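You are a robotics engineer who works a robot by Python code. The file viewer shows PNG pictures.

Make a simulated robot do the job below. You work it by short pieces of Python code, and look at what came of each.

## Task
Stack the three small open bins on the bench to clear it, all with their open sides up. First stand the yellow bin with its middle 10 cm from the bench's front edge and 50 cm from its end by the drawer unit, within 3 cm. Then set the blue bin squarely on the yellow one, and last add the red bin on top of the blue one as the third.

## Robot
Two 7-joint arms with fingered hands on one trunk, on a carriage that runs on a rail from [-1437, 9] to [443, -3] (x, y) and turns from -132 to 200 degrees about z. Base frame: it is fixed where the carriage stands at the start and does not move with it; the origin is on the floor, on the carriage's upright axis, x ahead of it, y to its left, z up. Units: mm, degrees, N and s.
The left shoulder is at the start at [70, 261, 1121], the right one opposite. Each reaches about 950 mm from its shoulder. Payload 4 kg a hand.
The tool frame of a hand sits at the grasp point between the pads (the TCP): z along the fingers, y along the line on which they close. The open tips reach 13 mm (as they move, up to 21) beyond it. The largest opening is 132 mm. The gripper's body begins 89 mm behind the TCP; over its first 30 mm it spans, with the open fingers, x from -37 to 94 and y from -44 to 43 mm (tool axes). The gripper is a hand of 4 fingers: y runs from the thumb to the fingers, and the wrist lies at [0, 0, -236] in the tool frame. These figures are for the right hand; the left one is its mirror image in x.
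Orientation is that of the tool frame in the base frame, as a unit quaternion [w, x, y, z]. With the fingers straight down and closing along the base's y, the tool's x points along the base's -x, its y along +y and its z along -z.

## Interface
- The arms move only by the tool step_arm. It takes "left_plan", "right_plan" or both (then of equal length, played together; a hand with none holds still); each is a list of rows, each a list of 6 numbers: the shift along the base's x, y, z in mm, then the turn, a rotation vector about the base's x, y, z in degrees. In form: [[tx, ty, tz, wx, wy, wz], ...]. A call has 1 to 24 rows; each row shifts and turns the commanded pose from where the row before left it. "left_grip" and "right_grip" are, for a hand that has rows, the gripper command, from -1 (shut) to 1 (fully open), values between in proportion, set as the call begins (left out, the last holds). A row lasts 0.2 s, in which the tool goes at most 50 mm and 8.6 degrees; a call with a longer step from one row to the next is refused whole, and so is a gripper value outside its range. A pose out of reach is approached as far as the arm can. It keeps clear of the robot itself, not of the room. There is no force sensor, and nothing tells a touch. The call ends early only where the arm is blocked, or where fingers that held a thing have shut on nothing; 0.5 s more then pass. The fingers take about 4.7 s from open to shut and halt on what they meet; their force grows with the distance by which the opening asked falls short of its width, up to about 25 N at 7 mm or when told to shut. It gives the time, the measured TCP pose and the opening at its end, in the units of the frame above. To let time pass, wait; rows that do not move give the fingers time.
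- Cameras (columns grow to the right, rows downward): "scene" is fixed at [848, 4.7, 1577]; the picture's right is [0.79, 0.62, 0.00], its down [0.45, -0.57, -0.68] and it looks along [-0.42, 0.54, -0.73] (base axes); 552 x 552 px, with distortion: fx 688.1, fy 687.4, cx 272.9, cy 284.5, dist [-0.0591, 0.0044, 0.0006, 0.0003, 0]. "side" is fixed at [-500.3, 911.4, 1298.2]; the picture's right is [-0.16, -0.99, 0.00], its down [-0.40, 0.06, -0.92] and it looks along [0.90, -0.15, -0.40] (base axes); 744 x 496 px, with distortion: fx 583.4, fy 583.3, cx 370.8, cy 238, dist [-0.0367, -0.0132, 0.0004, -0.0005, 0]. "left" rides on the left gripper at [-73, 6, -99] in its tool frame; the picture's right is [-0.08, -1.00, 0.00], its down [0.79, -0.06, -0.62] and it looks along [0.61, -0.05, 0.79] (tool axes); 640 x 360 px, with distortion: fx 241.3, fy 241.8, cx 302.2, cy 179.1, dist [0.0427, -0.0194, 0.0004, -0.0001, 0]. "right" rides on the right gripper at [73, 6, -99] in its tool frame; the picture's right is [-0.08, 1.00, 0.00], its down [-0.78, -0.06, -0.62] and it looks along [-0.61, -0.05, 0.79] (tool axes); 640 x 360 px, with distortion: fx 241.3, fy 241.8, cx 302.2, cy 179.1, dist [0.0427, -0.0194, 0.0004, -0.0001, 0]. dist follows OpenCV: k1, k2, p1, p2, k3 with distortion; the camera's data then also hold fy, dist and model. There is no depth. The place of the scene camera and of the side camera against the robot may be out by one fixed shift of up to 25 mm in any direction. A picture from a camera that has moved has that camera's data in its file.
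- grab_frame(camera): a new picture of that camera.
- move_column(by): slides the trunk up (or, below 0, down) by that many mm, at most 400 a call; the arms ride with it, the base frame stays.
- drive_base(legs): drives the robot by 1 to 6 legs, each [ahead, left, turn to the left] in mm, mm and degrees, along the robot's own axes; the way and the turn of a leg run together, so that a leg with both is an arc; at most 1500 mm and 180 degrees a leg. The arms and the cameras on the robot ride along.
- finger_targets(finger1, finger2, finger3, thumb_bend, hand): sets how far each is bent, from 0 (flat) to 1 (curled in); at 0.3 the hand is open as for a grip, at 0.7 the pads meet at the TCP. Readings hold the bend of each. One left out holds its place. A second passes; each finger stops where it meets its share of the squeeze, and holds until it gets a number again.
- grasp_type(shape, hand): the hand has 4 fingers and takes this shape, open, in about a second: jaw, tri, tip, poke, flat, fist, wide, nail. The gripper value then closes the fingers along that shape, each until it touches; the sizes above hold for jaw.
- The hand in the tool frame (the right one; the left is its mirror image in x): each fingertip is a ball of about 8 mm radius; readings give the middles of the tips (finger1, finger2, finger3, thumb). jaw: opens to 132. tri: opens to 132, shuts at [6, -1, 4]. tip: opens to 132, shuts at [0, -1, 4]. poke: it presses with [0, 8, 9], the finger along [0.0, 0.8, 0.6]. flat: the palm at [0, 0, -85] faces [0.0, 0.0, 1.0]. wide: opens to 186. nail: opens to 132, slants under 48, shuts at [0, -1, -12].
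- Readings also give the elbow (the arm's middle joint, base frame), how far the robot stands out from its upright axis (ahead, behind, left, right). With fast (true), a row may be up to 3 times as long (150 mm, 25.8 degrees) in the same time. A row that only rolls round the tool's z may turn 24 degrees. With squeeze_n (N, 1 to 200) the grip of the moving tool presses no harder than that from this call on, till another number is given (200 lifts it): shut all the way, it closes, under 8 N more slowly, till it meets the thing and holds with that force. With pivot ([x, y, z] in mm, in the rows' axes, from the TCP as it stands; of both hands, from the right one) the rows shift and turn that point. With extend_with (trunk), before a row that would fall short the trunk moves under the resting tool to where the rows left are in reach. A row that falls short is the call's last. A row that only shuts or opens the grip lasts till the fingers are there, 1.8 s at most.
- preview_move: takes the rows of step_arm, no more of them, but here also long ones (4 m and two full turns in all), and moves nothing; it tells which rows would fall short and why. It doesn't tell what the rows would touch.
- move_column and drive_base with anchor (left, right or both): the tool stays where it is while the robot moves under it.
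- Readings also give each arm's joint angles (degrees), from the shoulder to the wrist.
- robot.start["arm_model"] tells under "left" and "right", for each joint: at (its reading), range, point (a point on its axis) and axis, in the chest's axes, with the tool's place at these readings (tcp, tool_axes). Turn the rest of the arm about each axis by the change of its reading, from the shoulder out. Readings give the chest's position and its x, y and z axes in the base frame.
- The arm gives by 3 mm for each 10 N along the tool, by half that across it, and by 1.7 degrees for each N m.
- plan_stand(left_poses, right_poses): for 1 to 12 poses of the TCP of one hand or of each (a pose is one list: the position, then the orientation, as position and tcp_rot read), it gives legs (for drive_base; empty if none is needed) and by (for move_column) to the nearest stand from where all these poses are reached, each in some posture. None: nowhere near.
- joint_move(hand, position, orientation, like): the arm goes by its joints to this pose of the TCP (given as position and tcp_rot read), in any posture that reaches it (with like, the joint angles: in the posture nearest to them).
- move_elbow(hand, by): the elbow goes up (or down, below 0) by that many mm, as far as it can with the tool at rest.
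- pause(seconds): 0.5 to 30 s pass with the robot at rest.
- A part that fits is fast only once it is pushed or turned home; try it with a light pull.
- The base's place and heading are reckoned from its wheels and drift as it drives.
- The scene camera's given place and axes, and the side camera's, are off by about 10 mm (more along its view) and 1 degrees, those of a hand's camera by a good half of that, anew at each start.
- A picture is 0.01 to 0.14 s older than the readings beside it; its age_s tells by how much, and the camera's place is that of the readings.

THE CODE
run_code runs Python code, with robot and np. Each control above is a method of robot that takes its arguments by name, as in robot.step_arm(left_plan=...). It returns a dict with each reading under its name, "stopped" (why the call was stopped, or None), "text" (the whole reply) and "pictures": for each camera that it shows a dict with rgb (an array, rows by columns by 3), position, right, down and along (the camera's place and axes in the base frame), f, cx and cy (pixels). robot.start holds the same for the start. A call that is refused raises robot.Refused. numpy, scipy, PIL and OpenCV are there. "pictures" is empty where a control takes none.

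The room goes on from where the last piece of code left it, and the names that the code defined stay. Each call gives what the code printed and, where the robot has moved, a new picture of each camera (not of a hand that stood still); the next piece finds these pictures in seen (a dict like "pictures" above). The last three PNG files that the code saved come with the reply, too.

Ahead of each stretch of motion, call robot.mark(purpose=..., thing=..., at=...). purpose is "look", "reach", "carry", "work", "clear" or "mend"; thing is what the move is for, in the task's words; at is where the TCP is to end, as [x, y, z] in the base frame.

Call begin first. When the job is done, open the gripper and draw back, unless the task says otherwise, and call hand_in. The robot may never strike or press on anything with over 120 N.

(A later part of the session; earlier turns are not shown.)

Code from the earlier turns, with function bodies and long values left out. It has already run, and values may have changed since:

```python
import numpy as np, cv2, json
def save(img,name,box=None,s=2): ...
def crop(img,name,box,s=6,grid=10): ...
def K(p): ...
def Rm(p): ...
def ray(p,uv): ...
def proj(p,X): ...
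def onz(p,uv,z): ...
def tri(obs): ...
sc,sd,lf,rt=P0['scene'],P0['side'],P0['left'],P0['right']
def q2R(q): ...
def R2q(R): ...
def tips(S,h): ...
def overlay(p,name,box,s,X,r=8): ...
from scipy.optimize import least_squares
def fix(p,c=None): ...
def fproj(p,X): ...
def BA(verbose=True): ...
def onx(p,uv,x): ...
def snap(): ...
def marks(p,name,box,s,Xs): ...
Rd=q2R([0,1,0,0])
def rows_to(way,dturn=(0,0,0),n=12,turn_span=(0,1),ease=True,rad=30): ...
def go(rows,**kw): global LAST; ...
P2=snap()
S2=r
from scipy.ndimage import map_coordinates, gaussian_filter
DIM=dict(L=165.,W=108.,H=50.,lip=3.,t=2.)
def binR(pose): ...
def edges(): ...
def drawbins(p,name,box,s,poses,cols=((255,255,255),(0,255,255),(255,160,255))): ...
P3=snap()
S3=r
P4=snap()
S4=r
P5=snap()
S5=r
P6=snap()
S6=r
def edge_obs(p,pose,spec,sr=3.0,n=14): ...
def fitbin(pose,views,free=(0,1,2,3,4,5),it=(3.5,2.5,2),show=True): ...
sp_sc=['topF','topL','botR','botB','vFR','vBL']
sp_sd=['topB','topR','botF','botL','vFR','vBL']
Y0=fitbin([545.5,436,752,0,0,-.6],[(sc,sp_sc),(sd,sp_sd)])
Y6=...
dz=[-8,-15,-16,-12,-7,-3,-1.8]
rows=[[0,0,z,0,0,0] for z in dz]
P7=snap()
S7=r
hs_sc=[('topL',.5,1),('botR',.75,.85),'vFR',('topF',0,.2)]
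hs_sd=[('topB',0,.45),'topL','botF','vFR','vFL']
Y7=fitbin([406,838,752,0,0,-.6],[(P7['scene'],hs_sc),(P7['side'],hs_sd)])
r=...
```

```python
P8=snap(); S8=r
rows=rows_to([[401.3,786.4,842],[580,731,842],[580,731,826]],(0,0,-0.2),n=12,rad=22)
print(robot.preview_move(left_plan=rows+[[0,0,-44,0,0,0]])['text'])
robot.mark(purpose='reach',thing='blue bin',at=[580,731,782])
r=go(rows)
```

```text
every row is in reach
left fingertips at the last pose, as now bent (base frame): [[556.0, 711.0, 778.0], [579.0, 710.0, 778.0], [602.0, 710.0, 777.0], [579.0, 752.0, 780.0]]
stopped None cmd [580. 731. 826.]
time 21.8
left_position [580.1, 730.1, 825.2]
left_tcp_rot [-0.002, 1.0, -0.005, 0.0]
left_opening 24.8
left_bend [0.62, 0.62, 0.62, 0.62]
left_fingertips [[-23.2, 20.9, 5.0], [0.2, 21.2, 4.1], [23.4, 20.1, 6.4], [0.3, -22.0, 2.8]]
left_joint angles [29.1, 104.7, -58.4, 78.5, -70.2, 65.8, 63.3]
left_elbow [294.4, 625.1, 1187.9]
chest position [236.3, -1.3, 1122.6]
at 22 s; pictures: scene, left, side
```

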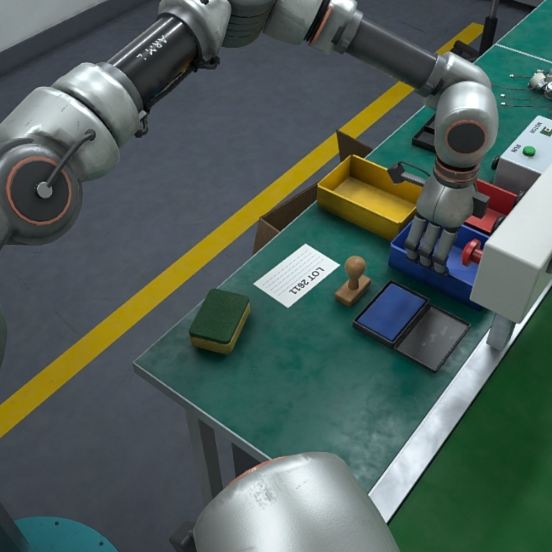

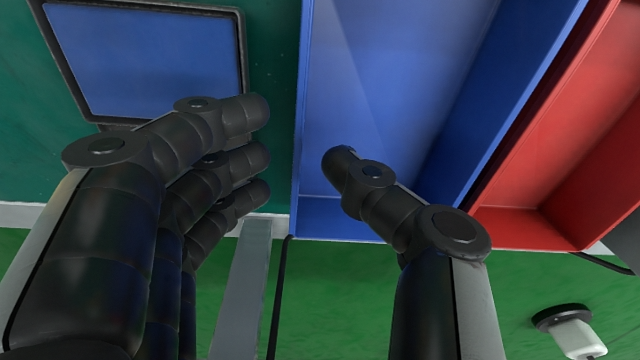

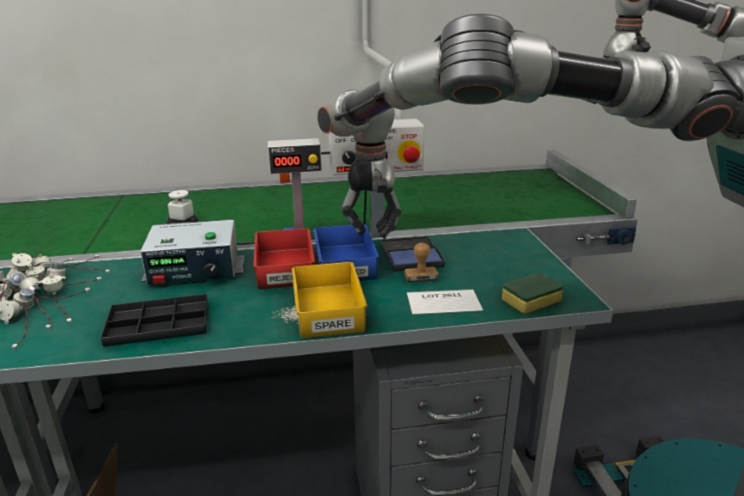

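```python
P9=snap(); S9=r
Y9=fitbin([406,837.5,752,0,0,-.6],[(P9['scene'],['topF',('topL',0,.35),('botR',0,.85),'vFR']),(P9['side'],['topB','topL','topR','botF','vFR','vFL'])],free=(0,1,2,5))
r=go([[0,0,z,0,0,0] for z in (-7,-13,-13,-8,-3)])
if r['stopped'] is None:
    P10={k:dict(v,name=k) for k,v in r['pictures'].items()}
    r=go([[0,0,0,0,0,0]],left_grip=-1)
```

```text
[403.88, 836.97, 753.4, 0.0, 0.0, 0.09] {'sc:topF': -0.05, 'sc:topL': -0.51, 'sc:botR': 0.25, 'sc:vFR': -0.02, 'si:topB': -0.01, 'si:topL': 0.25, 'si:topR': -0.25, 'si:botF': 0.25, 'si:vFR': 0.01, 'si:vFL': 0.05}
stopped None cmd [580. 731. 782.]
time 23.3
left_position [580.2, 731.2, 783.0]
left_tcp_rot [-0.002, 1.0, -0.005, 0.001]
left_opening 24.8
left_bend [0.62, 0.62, 0.62, 0.62]
left_fingertips [[-23.2, 20.9, 5.0], [0.2, 21.2, 4.1], [23.4, 20.1, 6.4], [0.3, -22.0, 2.8]]
left_joint angles [27.6, 101.4, -61.2, 76.7, -70.5, 61.1, 63.0]
left_elbow [303.5, 629.9, 1167.8]
chest position [236.3, -1.3, 1122.5]
stopped None cmd [580. 731. 782.]
time 24.8
left_position [580.1, 731.2, 782.7]
left_tcp_rot [-0.001, 1.0, -0.005, 0.0]
left_opening 0.0
left_bend [0.71, 0.71, 0.71, 0.7]
left_fingertips [[-23.0, 6.2, 5.0], [0.5, 4.9, 5.3], [23.4, 3.5, 5.2], [0.4, -9.5, 4.0]]
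left_joint angles [27.6, 101.4, -61.2, 76.7, -70.5, 61.1, 62.9]
left_elbow [303.5, 629.9, 1167.8]
chest position [236.4, -1.1, 1122.5]
at 25 s; pictures: scene, left, side
```

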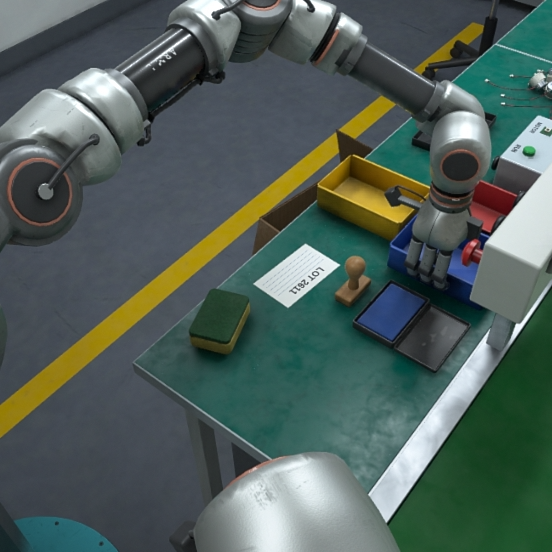

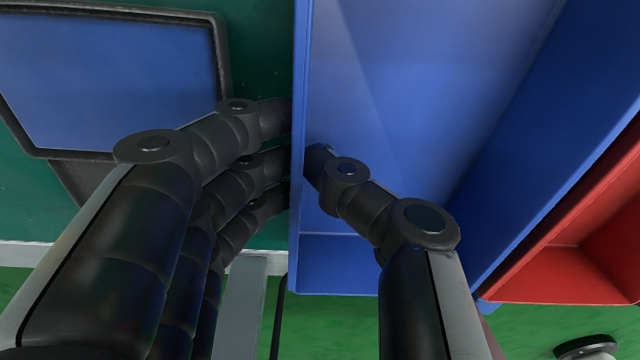

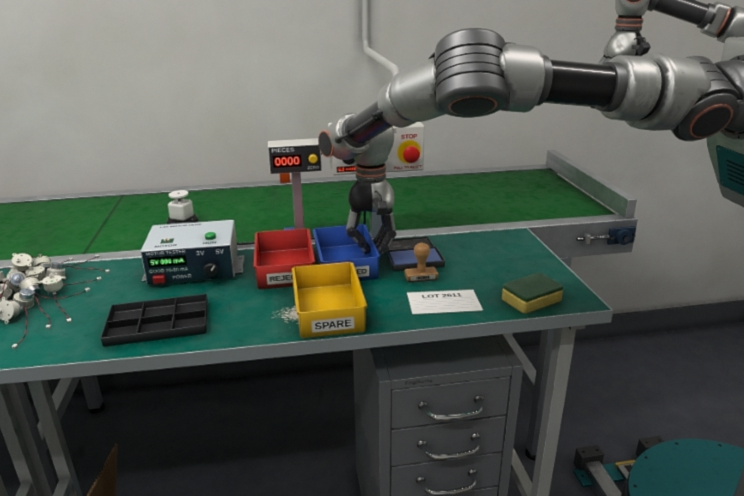

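```python
P11=snap(); S11=r
# hand camera in a frame at the TCP with base-like axes (hand straight down)
def handcam_mean(L):
    ps=[];Rs=[]
    for P,Sx in L:
        A=Rd@q2R(Sx['left_tcp_rot']).T
        ps.append(A@(P['left']['position']-np.array(Sx['left_position']))); Rs.append(Rm(P['left'])@A.T)
    return np.mean(ps,0),np.mean(Rs,0),np.std(ps,0)
hp,hR,hs=handcam_mean([(P2,S2),(P3,S3),(P4,S4),(P5,S5),(P6,S6),(P7,S7),(P8,S8),(P9,S9),(P11,S11)]); print(hp,hs)
def HC(P):
    q=dict(P['left']); q['position']=hp; q['right'],q['down'],q['along']=hR; return q
hspec=[('topR',.12,1),('topB',0,.5),('topL',.42,.9)]
H={}
for nm,P in dict(y4=P4,y5=P5,y6=P6,y7=P7,y8=P8,b10=P10,b11=P11).items():
    print(nm,end=' '); H[nm]=fitbin([4,54,-30,0,0,1 if nm=='b11' else 0],[(HC(P),hspec)],free=(0,1,2,5),it=(7,4,2.5,2))
drawbins(HC(P7),'a.png',(240,0,640,320),3,[H['y7']])
drawbins(HC(P11),'b.png',(240,0,640,320),3,[H['b11']])
```

```text
[-73.1  -6.3  99.9] [0.6 0.5 1.2]
y4 [2.77, 54.35, -31.86, 0.0, 0.0, -0.35] {'le:topR': 0.0, 'le:topB': -0.02, 'le:topL': -0.01}
y5 [2.67, 54.34, -31.75, 0.0, 0.0, -0.52] {'le:topR': -0.0, 'le:topB': 0.0, 'le:topL': 0.01}
y6 [2.85, 54.38, -31.79, 0.0, 0.0, -0.53] {'le:topR': 0.0, 'le:topB': -0.04, 'le:topL': 0.01}
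y7 [2.71, 54.39, -31.43, 0.0, 0.0, -0.26] {'le:topR': 0.01, 'le:topB': -0.01, 'le:topL': 0.07}
y8 [2.34, 54.28, -32.71, 0.0, 0.0, -0.02] {'le:topR': 0.0, 'le:topB': -0.02, 'le:topL': -0.04}
b10 Traceback (most recent call last):
  File "code24", line 16, in <module>
    print(nm,end=' '); H[nm]=fitbin([4,54,-30,0,0,1 if nm=='b11' else 0],[(HC(P),hspec)],free=(0,1,2,5),it=(7,4,2.5,2))
                                                                           ~~^^^
  File "code24", line 12, in HC
    q=dict(P['left']); q['position']=hp; q['right'],q['down'],q['along']=hR; return q
           ~^^^^^^^^
KeyError: 'left'
at 25 s; pictures: none, as the robot has not moved
```

```python
print(P10.keys())
H['b11']=fitbin([4,54,-31,0,0,1],[(HC(P11),hspec)],free=(0,1,2,5),it=(7,4,2.5,2))
fitbin(H['b11'],[(HC(P11),hspec)]);fitbin(H['y7'],[(HC(P7),hspec)]);fitbin(H['y8'],[(HC(P8),hspec)])
drawbins(HC(P7),'a.png',(240,0,640,320),3,[H['y7']])
drawbins(HC(P11),'b.png',(240,0,640,320),3,[H['b11']])
```

```text
dict_keys([])
[3.04, 55.78, -32.6, 0.0, 0.0, 1.03] {'le:topR': -0.0, 'le:topB': -0.01, 'le:topL': 0.11}
[1.63, 55.45, -32.33, -0.38, -0.29, 1.02] {'le:topR': 0.05, 'le:topB': -0.01, 'le:topL': -0.0}
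[2.5, 54.39, -31.51, 0.01, -0.23, -0.26] {'le:topR': 0.01, 'le:topB': 0.02, 'le:topL': 0.03}
[2.61, 54.36, -32.79, 0.11, 0.01, -0.01] {'le:topR': 0.01, 'le:topB': -0.02, 'le:topL': -0.02}
at 25 s; pictures: a.png, b.png
```

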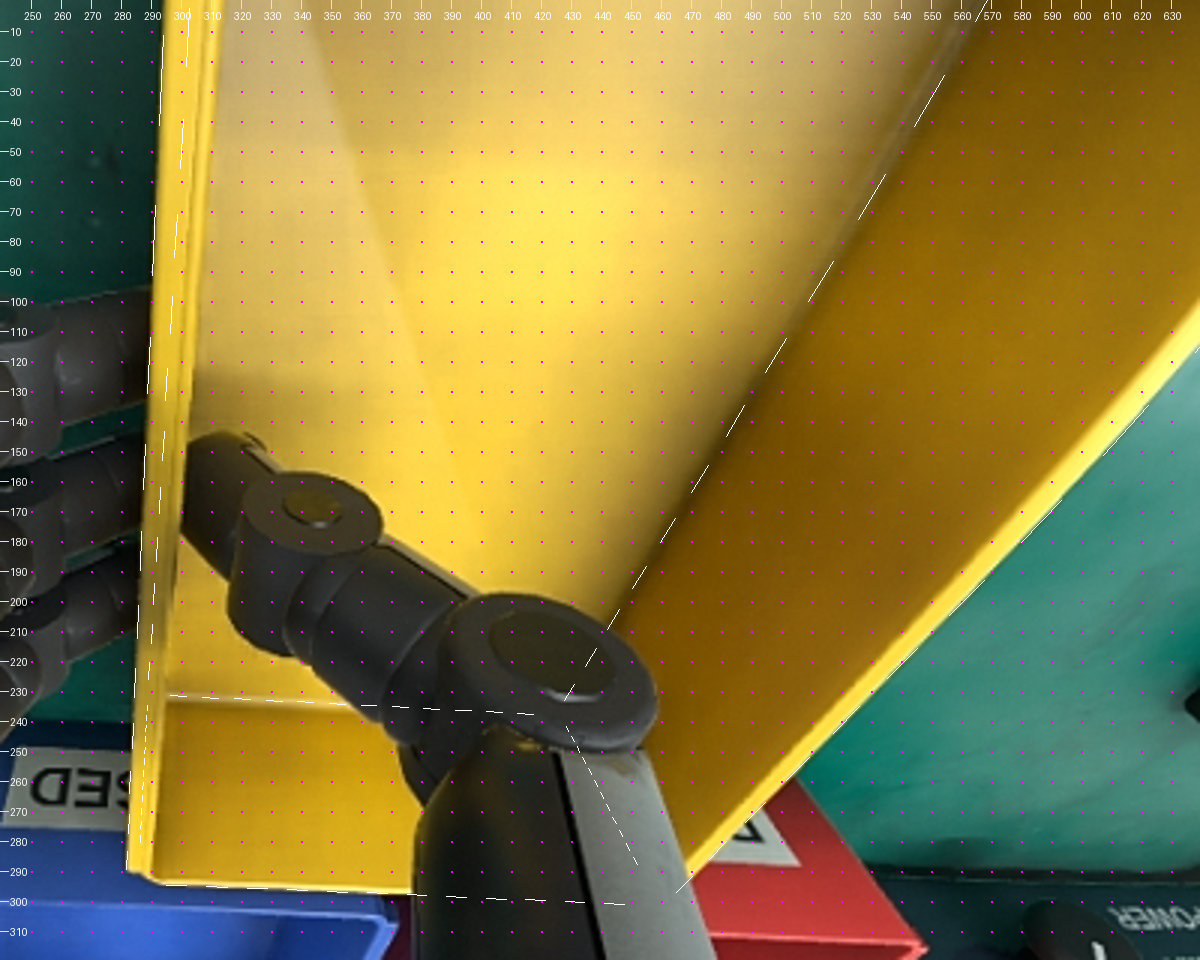

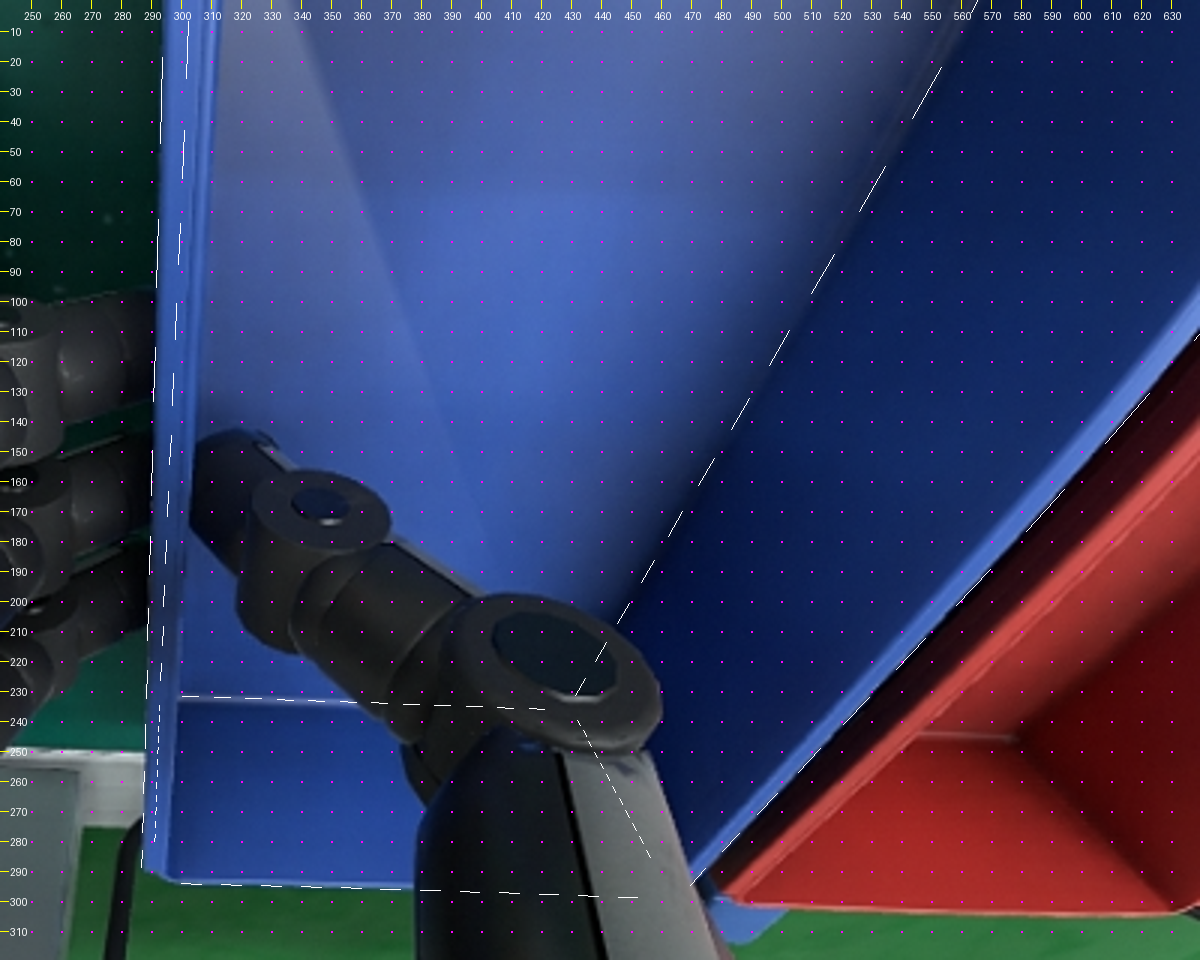

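```python
robot.mark(purpose='carry',thing='blue bin',at=[400.8,785.3,832])
rows=rows_to([[578,727,862],[400.8,785.3,862],[400.8,785.3,841]],(0,0,-0.83),n=16,rad=20)
r=go(rows)
P12=snap(); S12=r
```

```text
stopped None cmd [400.8 785.3 841. ]
time 28.5
left_position [400.6, 783.8, 841.9]
left_tcp_rot [0.0, 1.0, -0.01, 0.001]
left_opening 0.0
left_bend [0.71, 0.71, 0.71, 0.69]
left_fingertips [[-23.2, 5.9, 3.9], [0.5, 4.9, 5.3], [23.4, 3.5, 5.2], [0.5, -9.7, 2.9]]
left_joint angles [44.8, 122.6, -90.2, 82.7, -56.9, 56.9, 39.0]
left_elbow [186.0, 590.6, 1242.9]
chest position [237.4, -0.8, 1122.2]
at 28 s; pictures: scene, left, side
```

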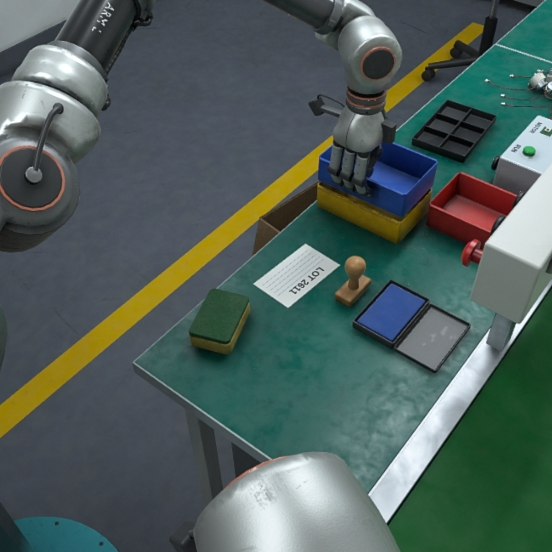

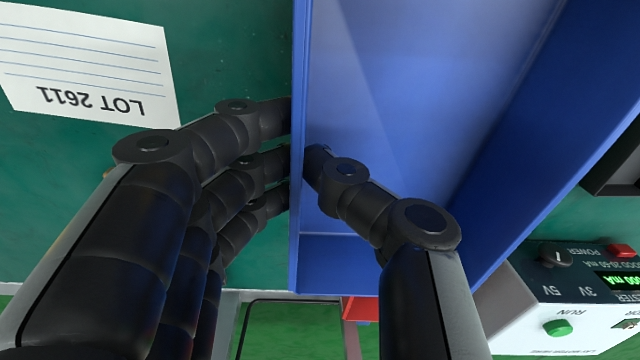

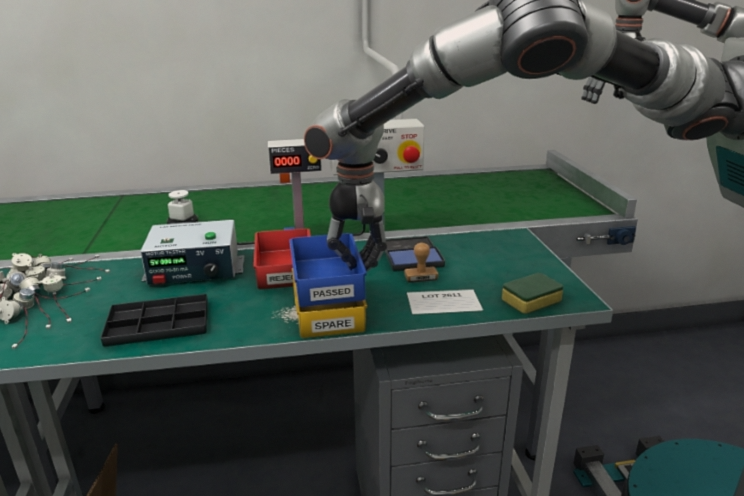

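```python
H['b12']=fitbin(H['b11'],[(HC(P12),hspec)],free=(0,1,2,5)); fitbin(H['b11'],[(HC(P12),hspec)])
held_sc=[('topL',.5,1),('botR',.75,1),('botR',0,.1),'botB','vFR','vBL',('topF',0,.2)]; held_sd=[('topB',0,.45),'topL','botF','vFR','vFL']
Yf=fitbin([405,837,752,0,0,0],[(P9['scene'],['topF',('topL',0,.35)]),(P8['scene'],[('topL',.5,1)]),(P12['scene'],['botR','botB','vFR']),(P9['side'],['topB','topL','topR']),(P12['side'],['botF','vFR','vFL'])],free=(0,1,2,5))
Y6=fitbin(Y6,[(P6['scene'],held_sc),(P6['side'],held_sd)])
B12=fitbin([405,837,811,0,0,0],[(P12['scene'],held_sc),(P12['side'],held_sd)])
B12f=fitbin([405,837,811,0,0,0],[(P12['scene'],held_sc),(P12['side'],held_sd)],free=(0,1,2,5))
drawbins(P12['side'],'a.png',(275,225,390,345),9,[Yf,B12f])
drawbins(P12['scene'],'b.png',(305,130,455,250),8,[Yf,B12f])
crop(P12['scene']['rgb'],'c.png',(305,130,455,250),8)
```

```text
[3.03, 55.78, -32.6, 0.0, 0.0, 1.03] {'le:topR': 0.01, 'le:topB': -0.01, 'le:topL': 0.07}
[1.63, 55.45, -32.33, -0.38, -0.29, 1.02] {'le:topR': 0.05, 'le:topB': -0.01, 'le:topL': -0.0}
[403.99, 836.89, 753.2, 0.0, 0.0, 0.07] {'sc:topF': -0.0, 'sc:topL': -0.46, 'sc:botR': 0.31, 'sc:botB': -0.13, 'sc:vFR': 0.08, 'si:topB': -0.11, 'si:topL': 0.26, 'si:topR': -0.27, 'si:botF': 0.16, 'si:vFR': 0.0, 'si:vFL': 0.05}
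[407.33, 836.21, 814.44, -0.33, -0.43, -0.79] {'sc:topL': 0.06, 'sc:botR': 0.52, 'sc:botB': -0.01, 'sc:vFR': 0.52, 'sc:vBL': -0.53, 'sc:topF': -0.02, 'si:topB': 0.41, 'si:topL': 0.0, 'si:botF': 0.12, 'si:vFR': -0.28, 'si:vFL': -0.09}
[404.75, 838.72, 803.55, 1.32, -2.37, -0.93] {'sc:topL': 0.9, 'sc:botR': -0.36, 'sc:botB': -0.64, 'sc:vFR': 0.31, 'sc:vBL': 1.15, 'sc:topF': 1.96, 'si:topB': -1.29, 'si:topL': 0.02, 'si:botF': 0.07, 'si:vFR': 0.05, 'si:vFL': 0.67}
[403.1, 837.41, 800.84, 0.0, 0.0, -1.66] {'sc:topL': 0.46, 'sc:botR': -0.45, 'sc:botB': -0.52, 'sc:vFR': -0.82, 'sc:vBL': 0.82, 'sc:topF': 1.01, 'si:topB': -0.37, 'si:topL': 0.04, 'si:botF': 0.01, 'si:vFR': 0.25, 'si:vFL': 0.42}
at 28 s; pictures: a.png, b.png, c.png
```

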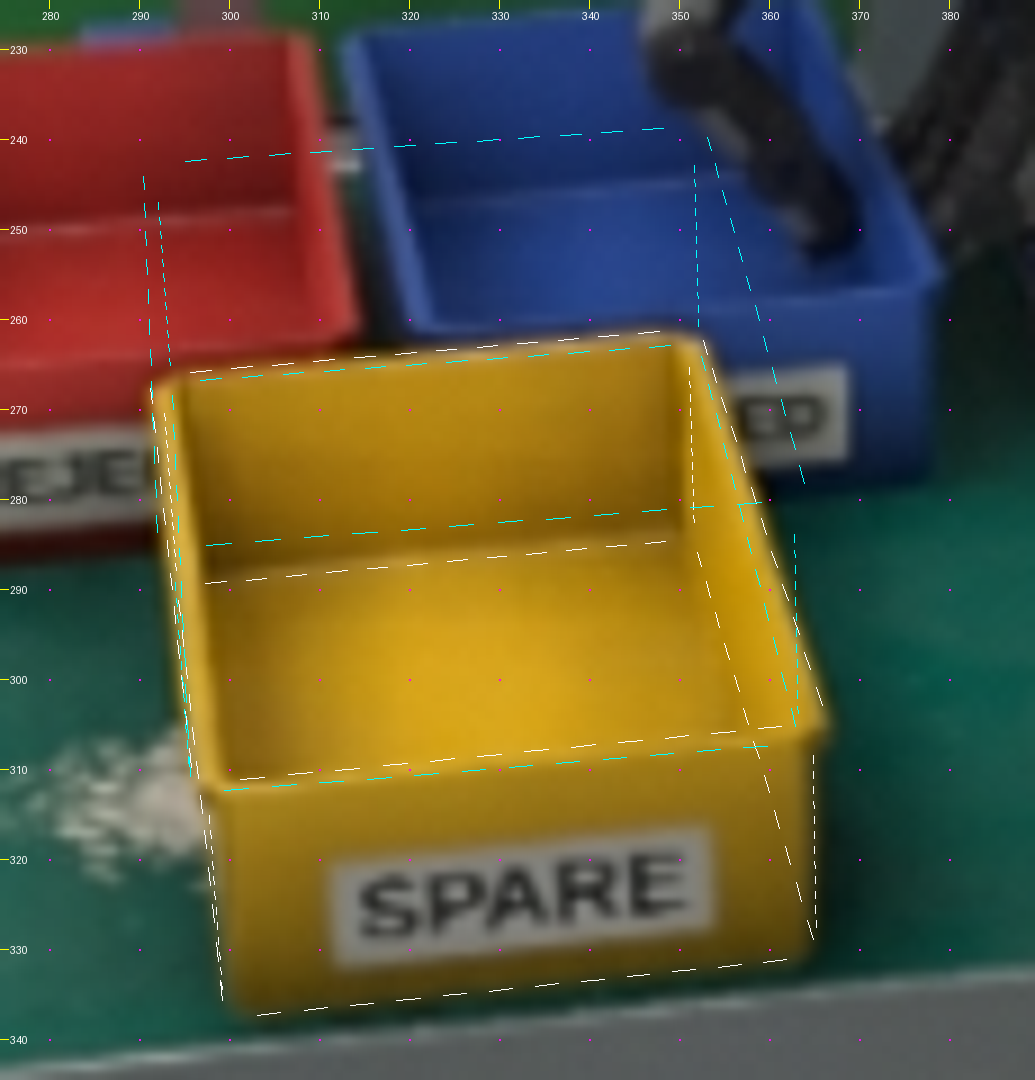

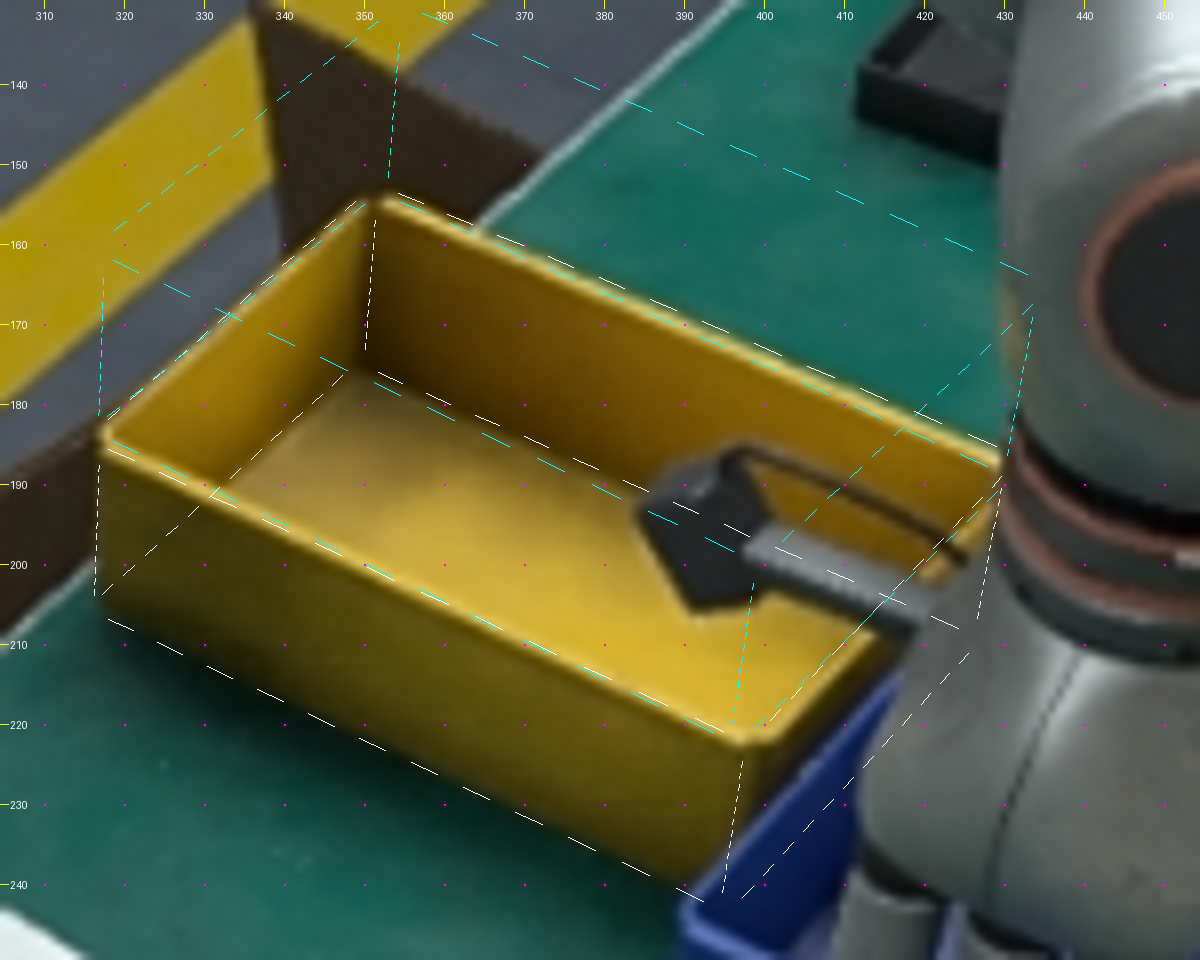

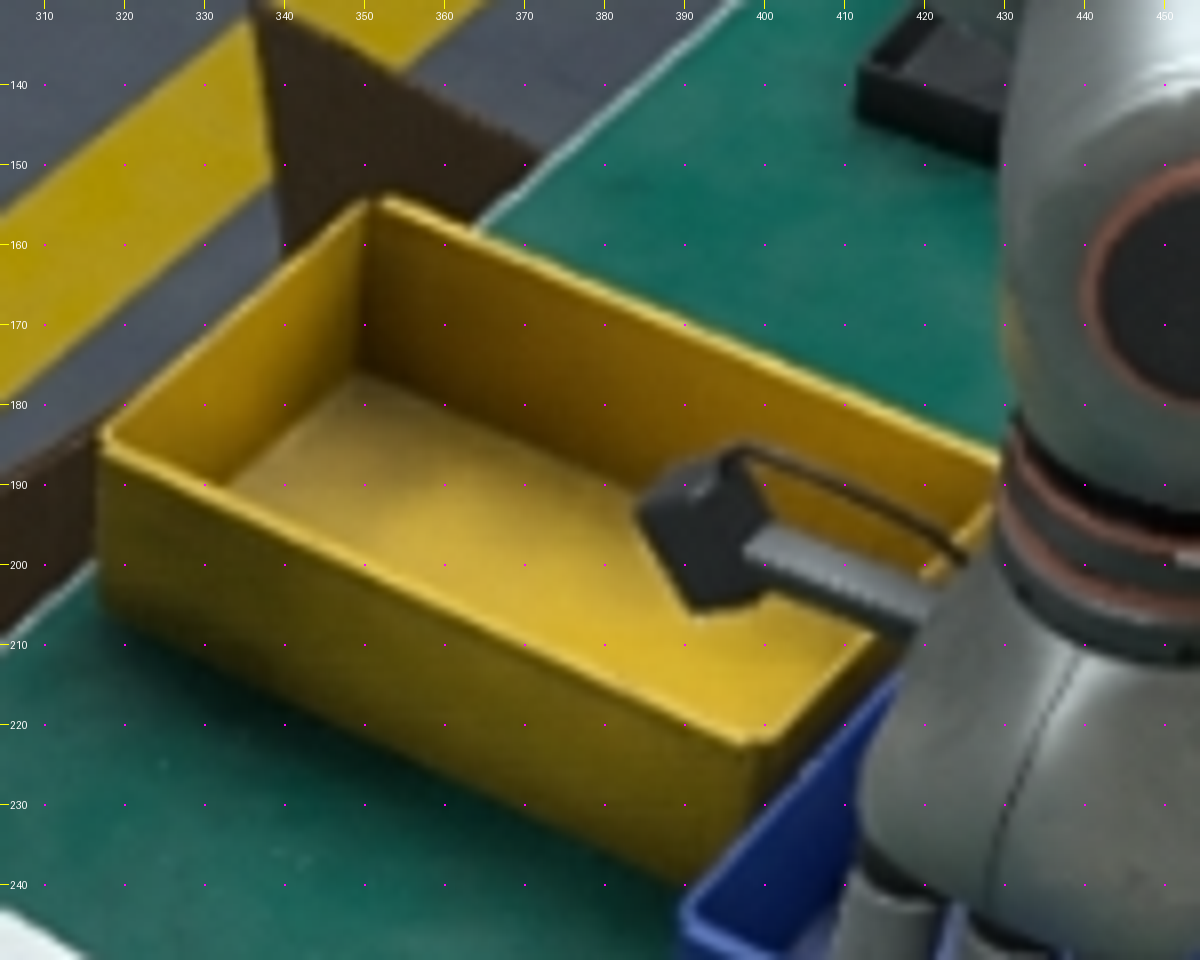

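```python
def fresh(n=3):
    P={}
    for k in ('scene','side','left'):
        L=[robot.grab_frame(camera=k)['pictures'][k] for _ in range(n)]
        P[k]=dict(L[-1],name=k); P[k]['rgb']=np.round(np.mean([l['rgb'] for l in L],0)).astype(np.uint8)
    return P
P12=fresh()
H['b12']=fitbin(H['b11'],[(HC(P12),hspec)],free=(0,1,2,5)); fitbin(H['b11'],[(HC(P12),hspec)])
Yf=fitbin([405,837,752,0,0,0],[(P9['scene'],['topF',('topL',0,.35)]),(P8['scene'],[('topL',.5,1)]),(P12['scene'],['botR','botB','vFR']),(P9['side'],['topB','topL','topR']),(P12['side'],['botF','vFR','vFL'])],free=(0,1,2,5))
B12=fitbin([405,837,811,0,0,0],[(P12['scene'],held_sc),(P12['side'],held_sd)])
B12f=fitbin([405,837,811,0,0,0],[(P12['scene'],held_sc),(P12['side'],held_sd)],free=(0,1,2,5))
drawbins(P12['side'],'a.png',(275,225,390,345),9,[Yf,B12f])
drawbins(P12['scene'],'b.png',(305,130,455,250),8,[Yf,B12f])
crop(P12['scene']['rgb'],'c.png',(305,130,455,250),8)
```

```text
[2.82, 55.83, -32.24, 0.0, 0.0, 1.39] {'le:topR': -0.01, 'le:topB': -0.01, 'le:topL': 0.02}
[6.18, 57.11, -33.65, 1.6, 0.04, 1.39] {'le:topR': 0.02, 'le:topB': -0.01, 'le:topL': -0.02}
[405.89, 836.94, 752.46, 0.0, 0.0, 0.13] {'sc:topF': -0.52, 'sc:topL': -0.13, 'sc:botR': 0.62, 'sc:botB': -0.27, 'sc:vFR': 1.12, 'si:topB': 0.0, 'si:topL': 0.24, 'si:topR': -0.48, 'si:botF': 0.4, 'si:vFR': -0.26, 'si:vFL': 0.23}
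[406.56, 836.37, 811.09, -1.02, -0.36, 0.86] {'sc:topL': 0.04, 'sc:botR': 0.47, 'sc:botB': -0.18, 'sc:vFR': 0.62, 'sc:vBL': -0.65, 'sc:topF': 0.52, 'si:topB': 0.18, 'si:topL': 0.01, 'si:botF': 0.04, 'si:vFR': 0.06, 'si:vFL': -0.43}
[406.28, 837.16, 810.82, 0.0, 0.0, 0.94] {'sc:topL': -0.13, 'sc:botR': 0.51, 'sc:botB': -0.16, 'sc:vFR': 0.64, 'sc:vBL': -0.64, 'sc:topF': 0.82, 'si:topB': -0.23, 'si:topL': 0.0, 'si:botF': 0.09, 'si:vFR': -0.0, 'si:vFL': -0.6}
at 28 s; pictures: a.png, b.png, c.png
```

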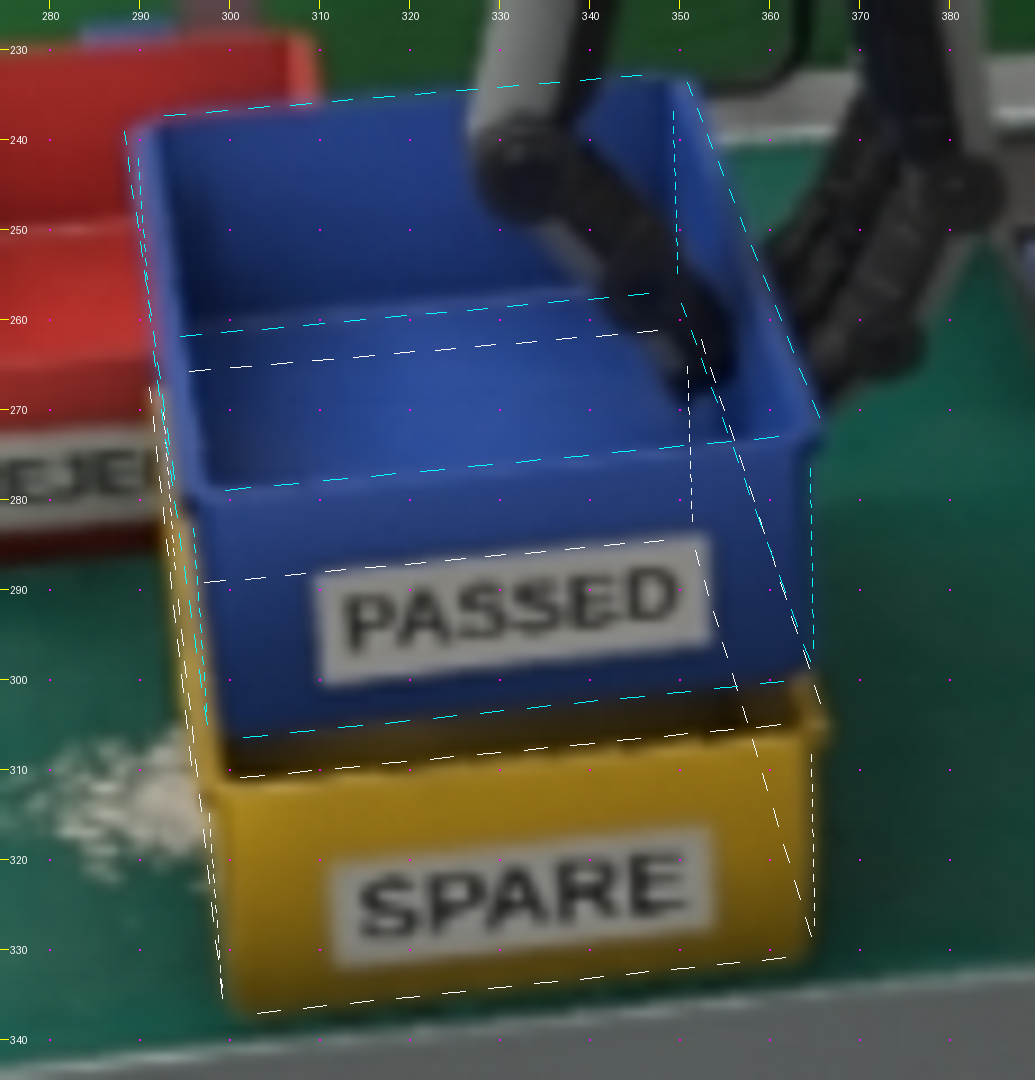

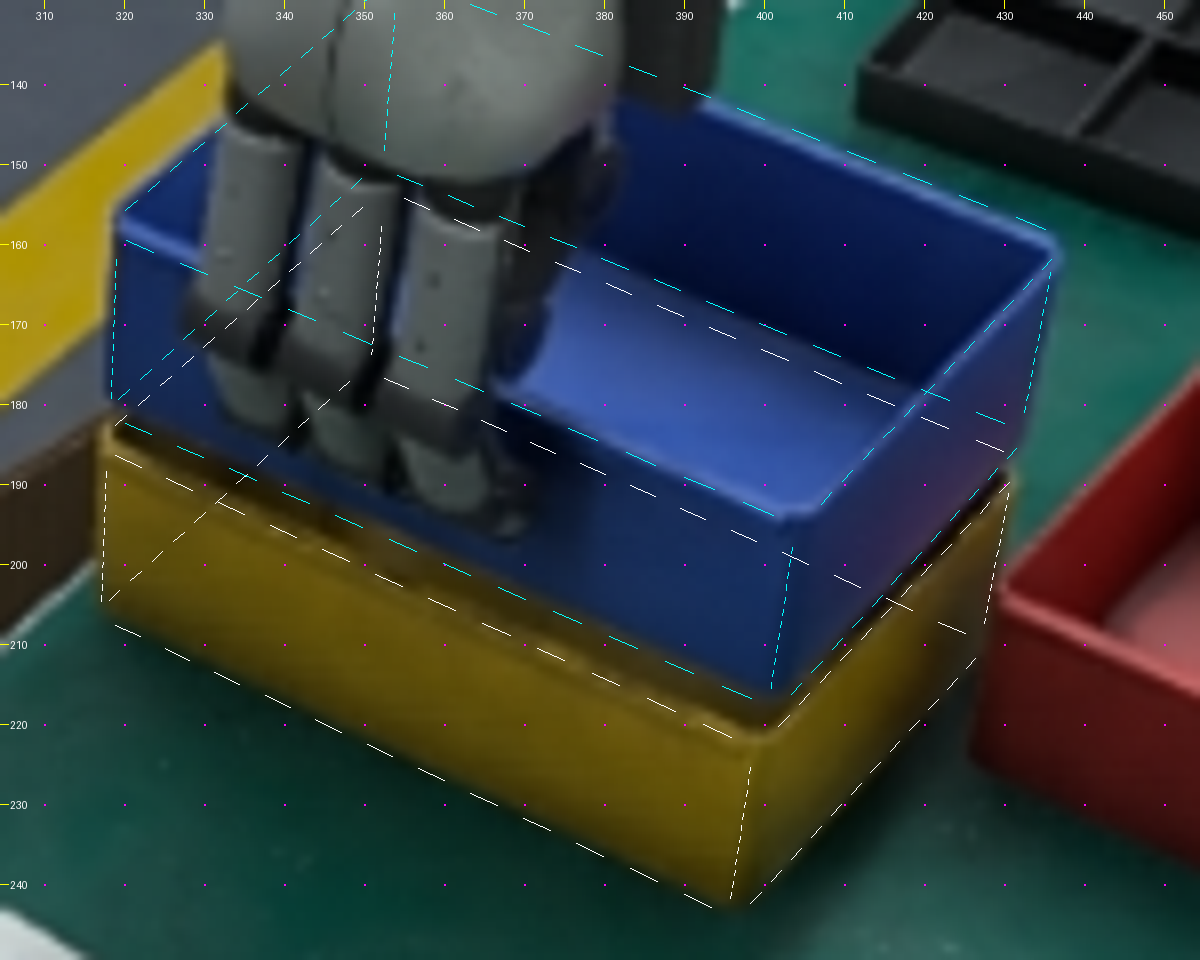

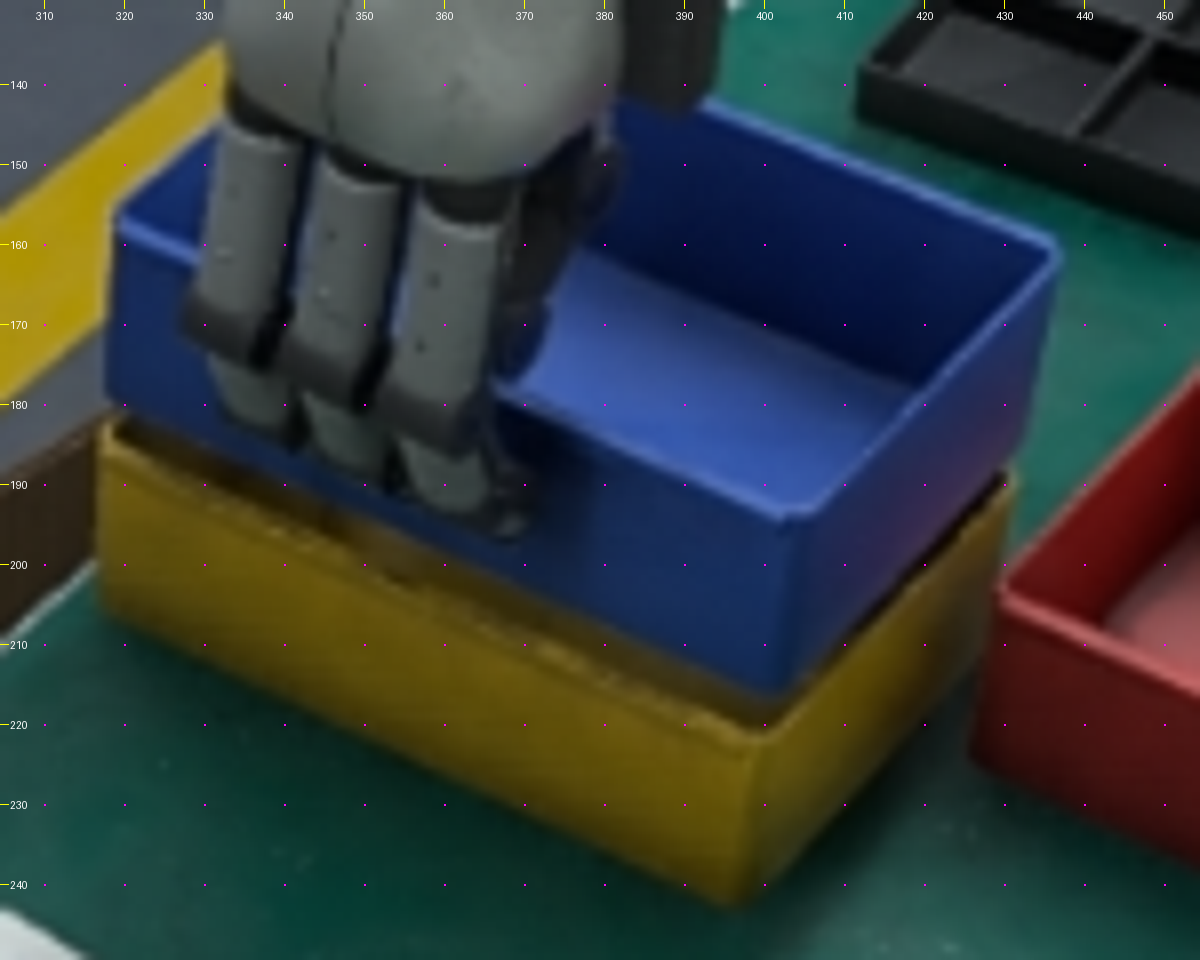

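```python
r=go([[-1.2,0,-3,0,0,-0.75],[0,0,-3,0,0,0],[0,0,-2,0,0,0],[0,0,-1.2,0,0,0]])
P13=fresh(); S13=r
H['b13']=fitbin(H['b12'],[(HC(P13),hspec)],free=(0,1,2,5))
top_sc=[('topL',.5,1),'vFR','vBL',('topF',0,.2)]; top_sd=[('topB',0,.45),'topL','vFR','vFL']
B13=fitbin([406,837,802.5,0,0,0],[(P13['scene'],held_sc),(P13['side'],held_sd)],free=(0,1,2,5))
fitbin(B13,[(P13['scene'],top_sc),(P13['side'],top_sd)],free=(0,1,2,5)); fitbin(B12f,[(P12['scene'],top_sc),(P12['side'],top_sd)],free=(0,1,2,5))
crop(P13['side']['rgb'],'a.png',(275,225,390,345),9)
crop(P13['scene']['rgb'],'b.png',(305,130,455,250),8)
```

```text
stopped None cmd [399.6 785.3 831.8]
time 29.6
left_position [399.9, 784.9, 833.3]
left_tcp_rot [0.001, 1.0, -0.018, 0.0]
left_opening 0.0
left_bend [0.71, 0.71, 0.71, 0.69]
left_fingertips [[-22.7, 6.1, 4.6], [0.5, 4.9, 5.3], [23.4, 3.5, 5.2], [0.5, -9.7, 2.9]]
left_joint angles [45.3, 121.9, -91.5, 82.3, -56.9, 56.0, 37.8]
left_elbow [187.8, 594.6, 1240.9]
chest position [237.5, -0.7, 1122.2]
[3.05, 55.75, -31.93, 0.0, 0.0, 1.46] {'le:topR': -0.02, 'le:topB': -0.66, 'le:topL': -0.01}
[405.72, 837.55, 801.87, 0.0, 0.0, -0.48] {'sc:topL': -1.02, 'sc:botR': 0.78, 'sc:botB': 0.03, 'sc:vFR': 0.49, 'sc:vBL': -0.65, 'sc:topF': 0.16, 'si:topB': -1.18, 'si:topL': -0.02, 'si:botF': 0.05, 'si:vFR': -0.35, 'si:vFL': -1.35}
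[404.74, 837.68, 797.23, 0.0, 0.0, -0.97] {'sc:topL': -0.03, 'sc:vFR': 0.07, 'sc:vBL': -1.07, 'sc:topF': 1.07, 'si:topB': -0.26, 'si:topL': 0.03, 'si:vFR': -0.11, 'si:vFL': 0.9}
[405.23, 837.07, 810.87, 0.0, 0.0, 0.88] {'sc:topL': -0.1, 'sc:vFR': 0.11, 'sc:vBL': -1.28, 'sc:topF': 0.17, 'si:topB': -0.51, 'si:topL': 0.05, 'si:vFR': 0.1, 'si:vFL': -0.6}
at 30 s; pictures: scene, left, side, a.png, b.png
```

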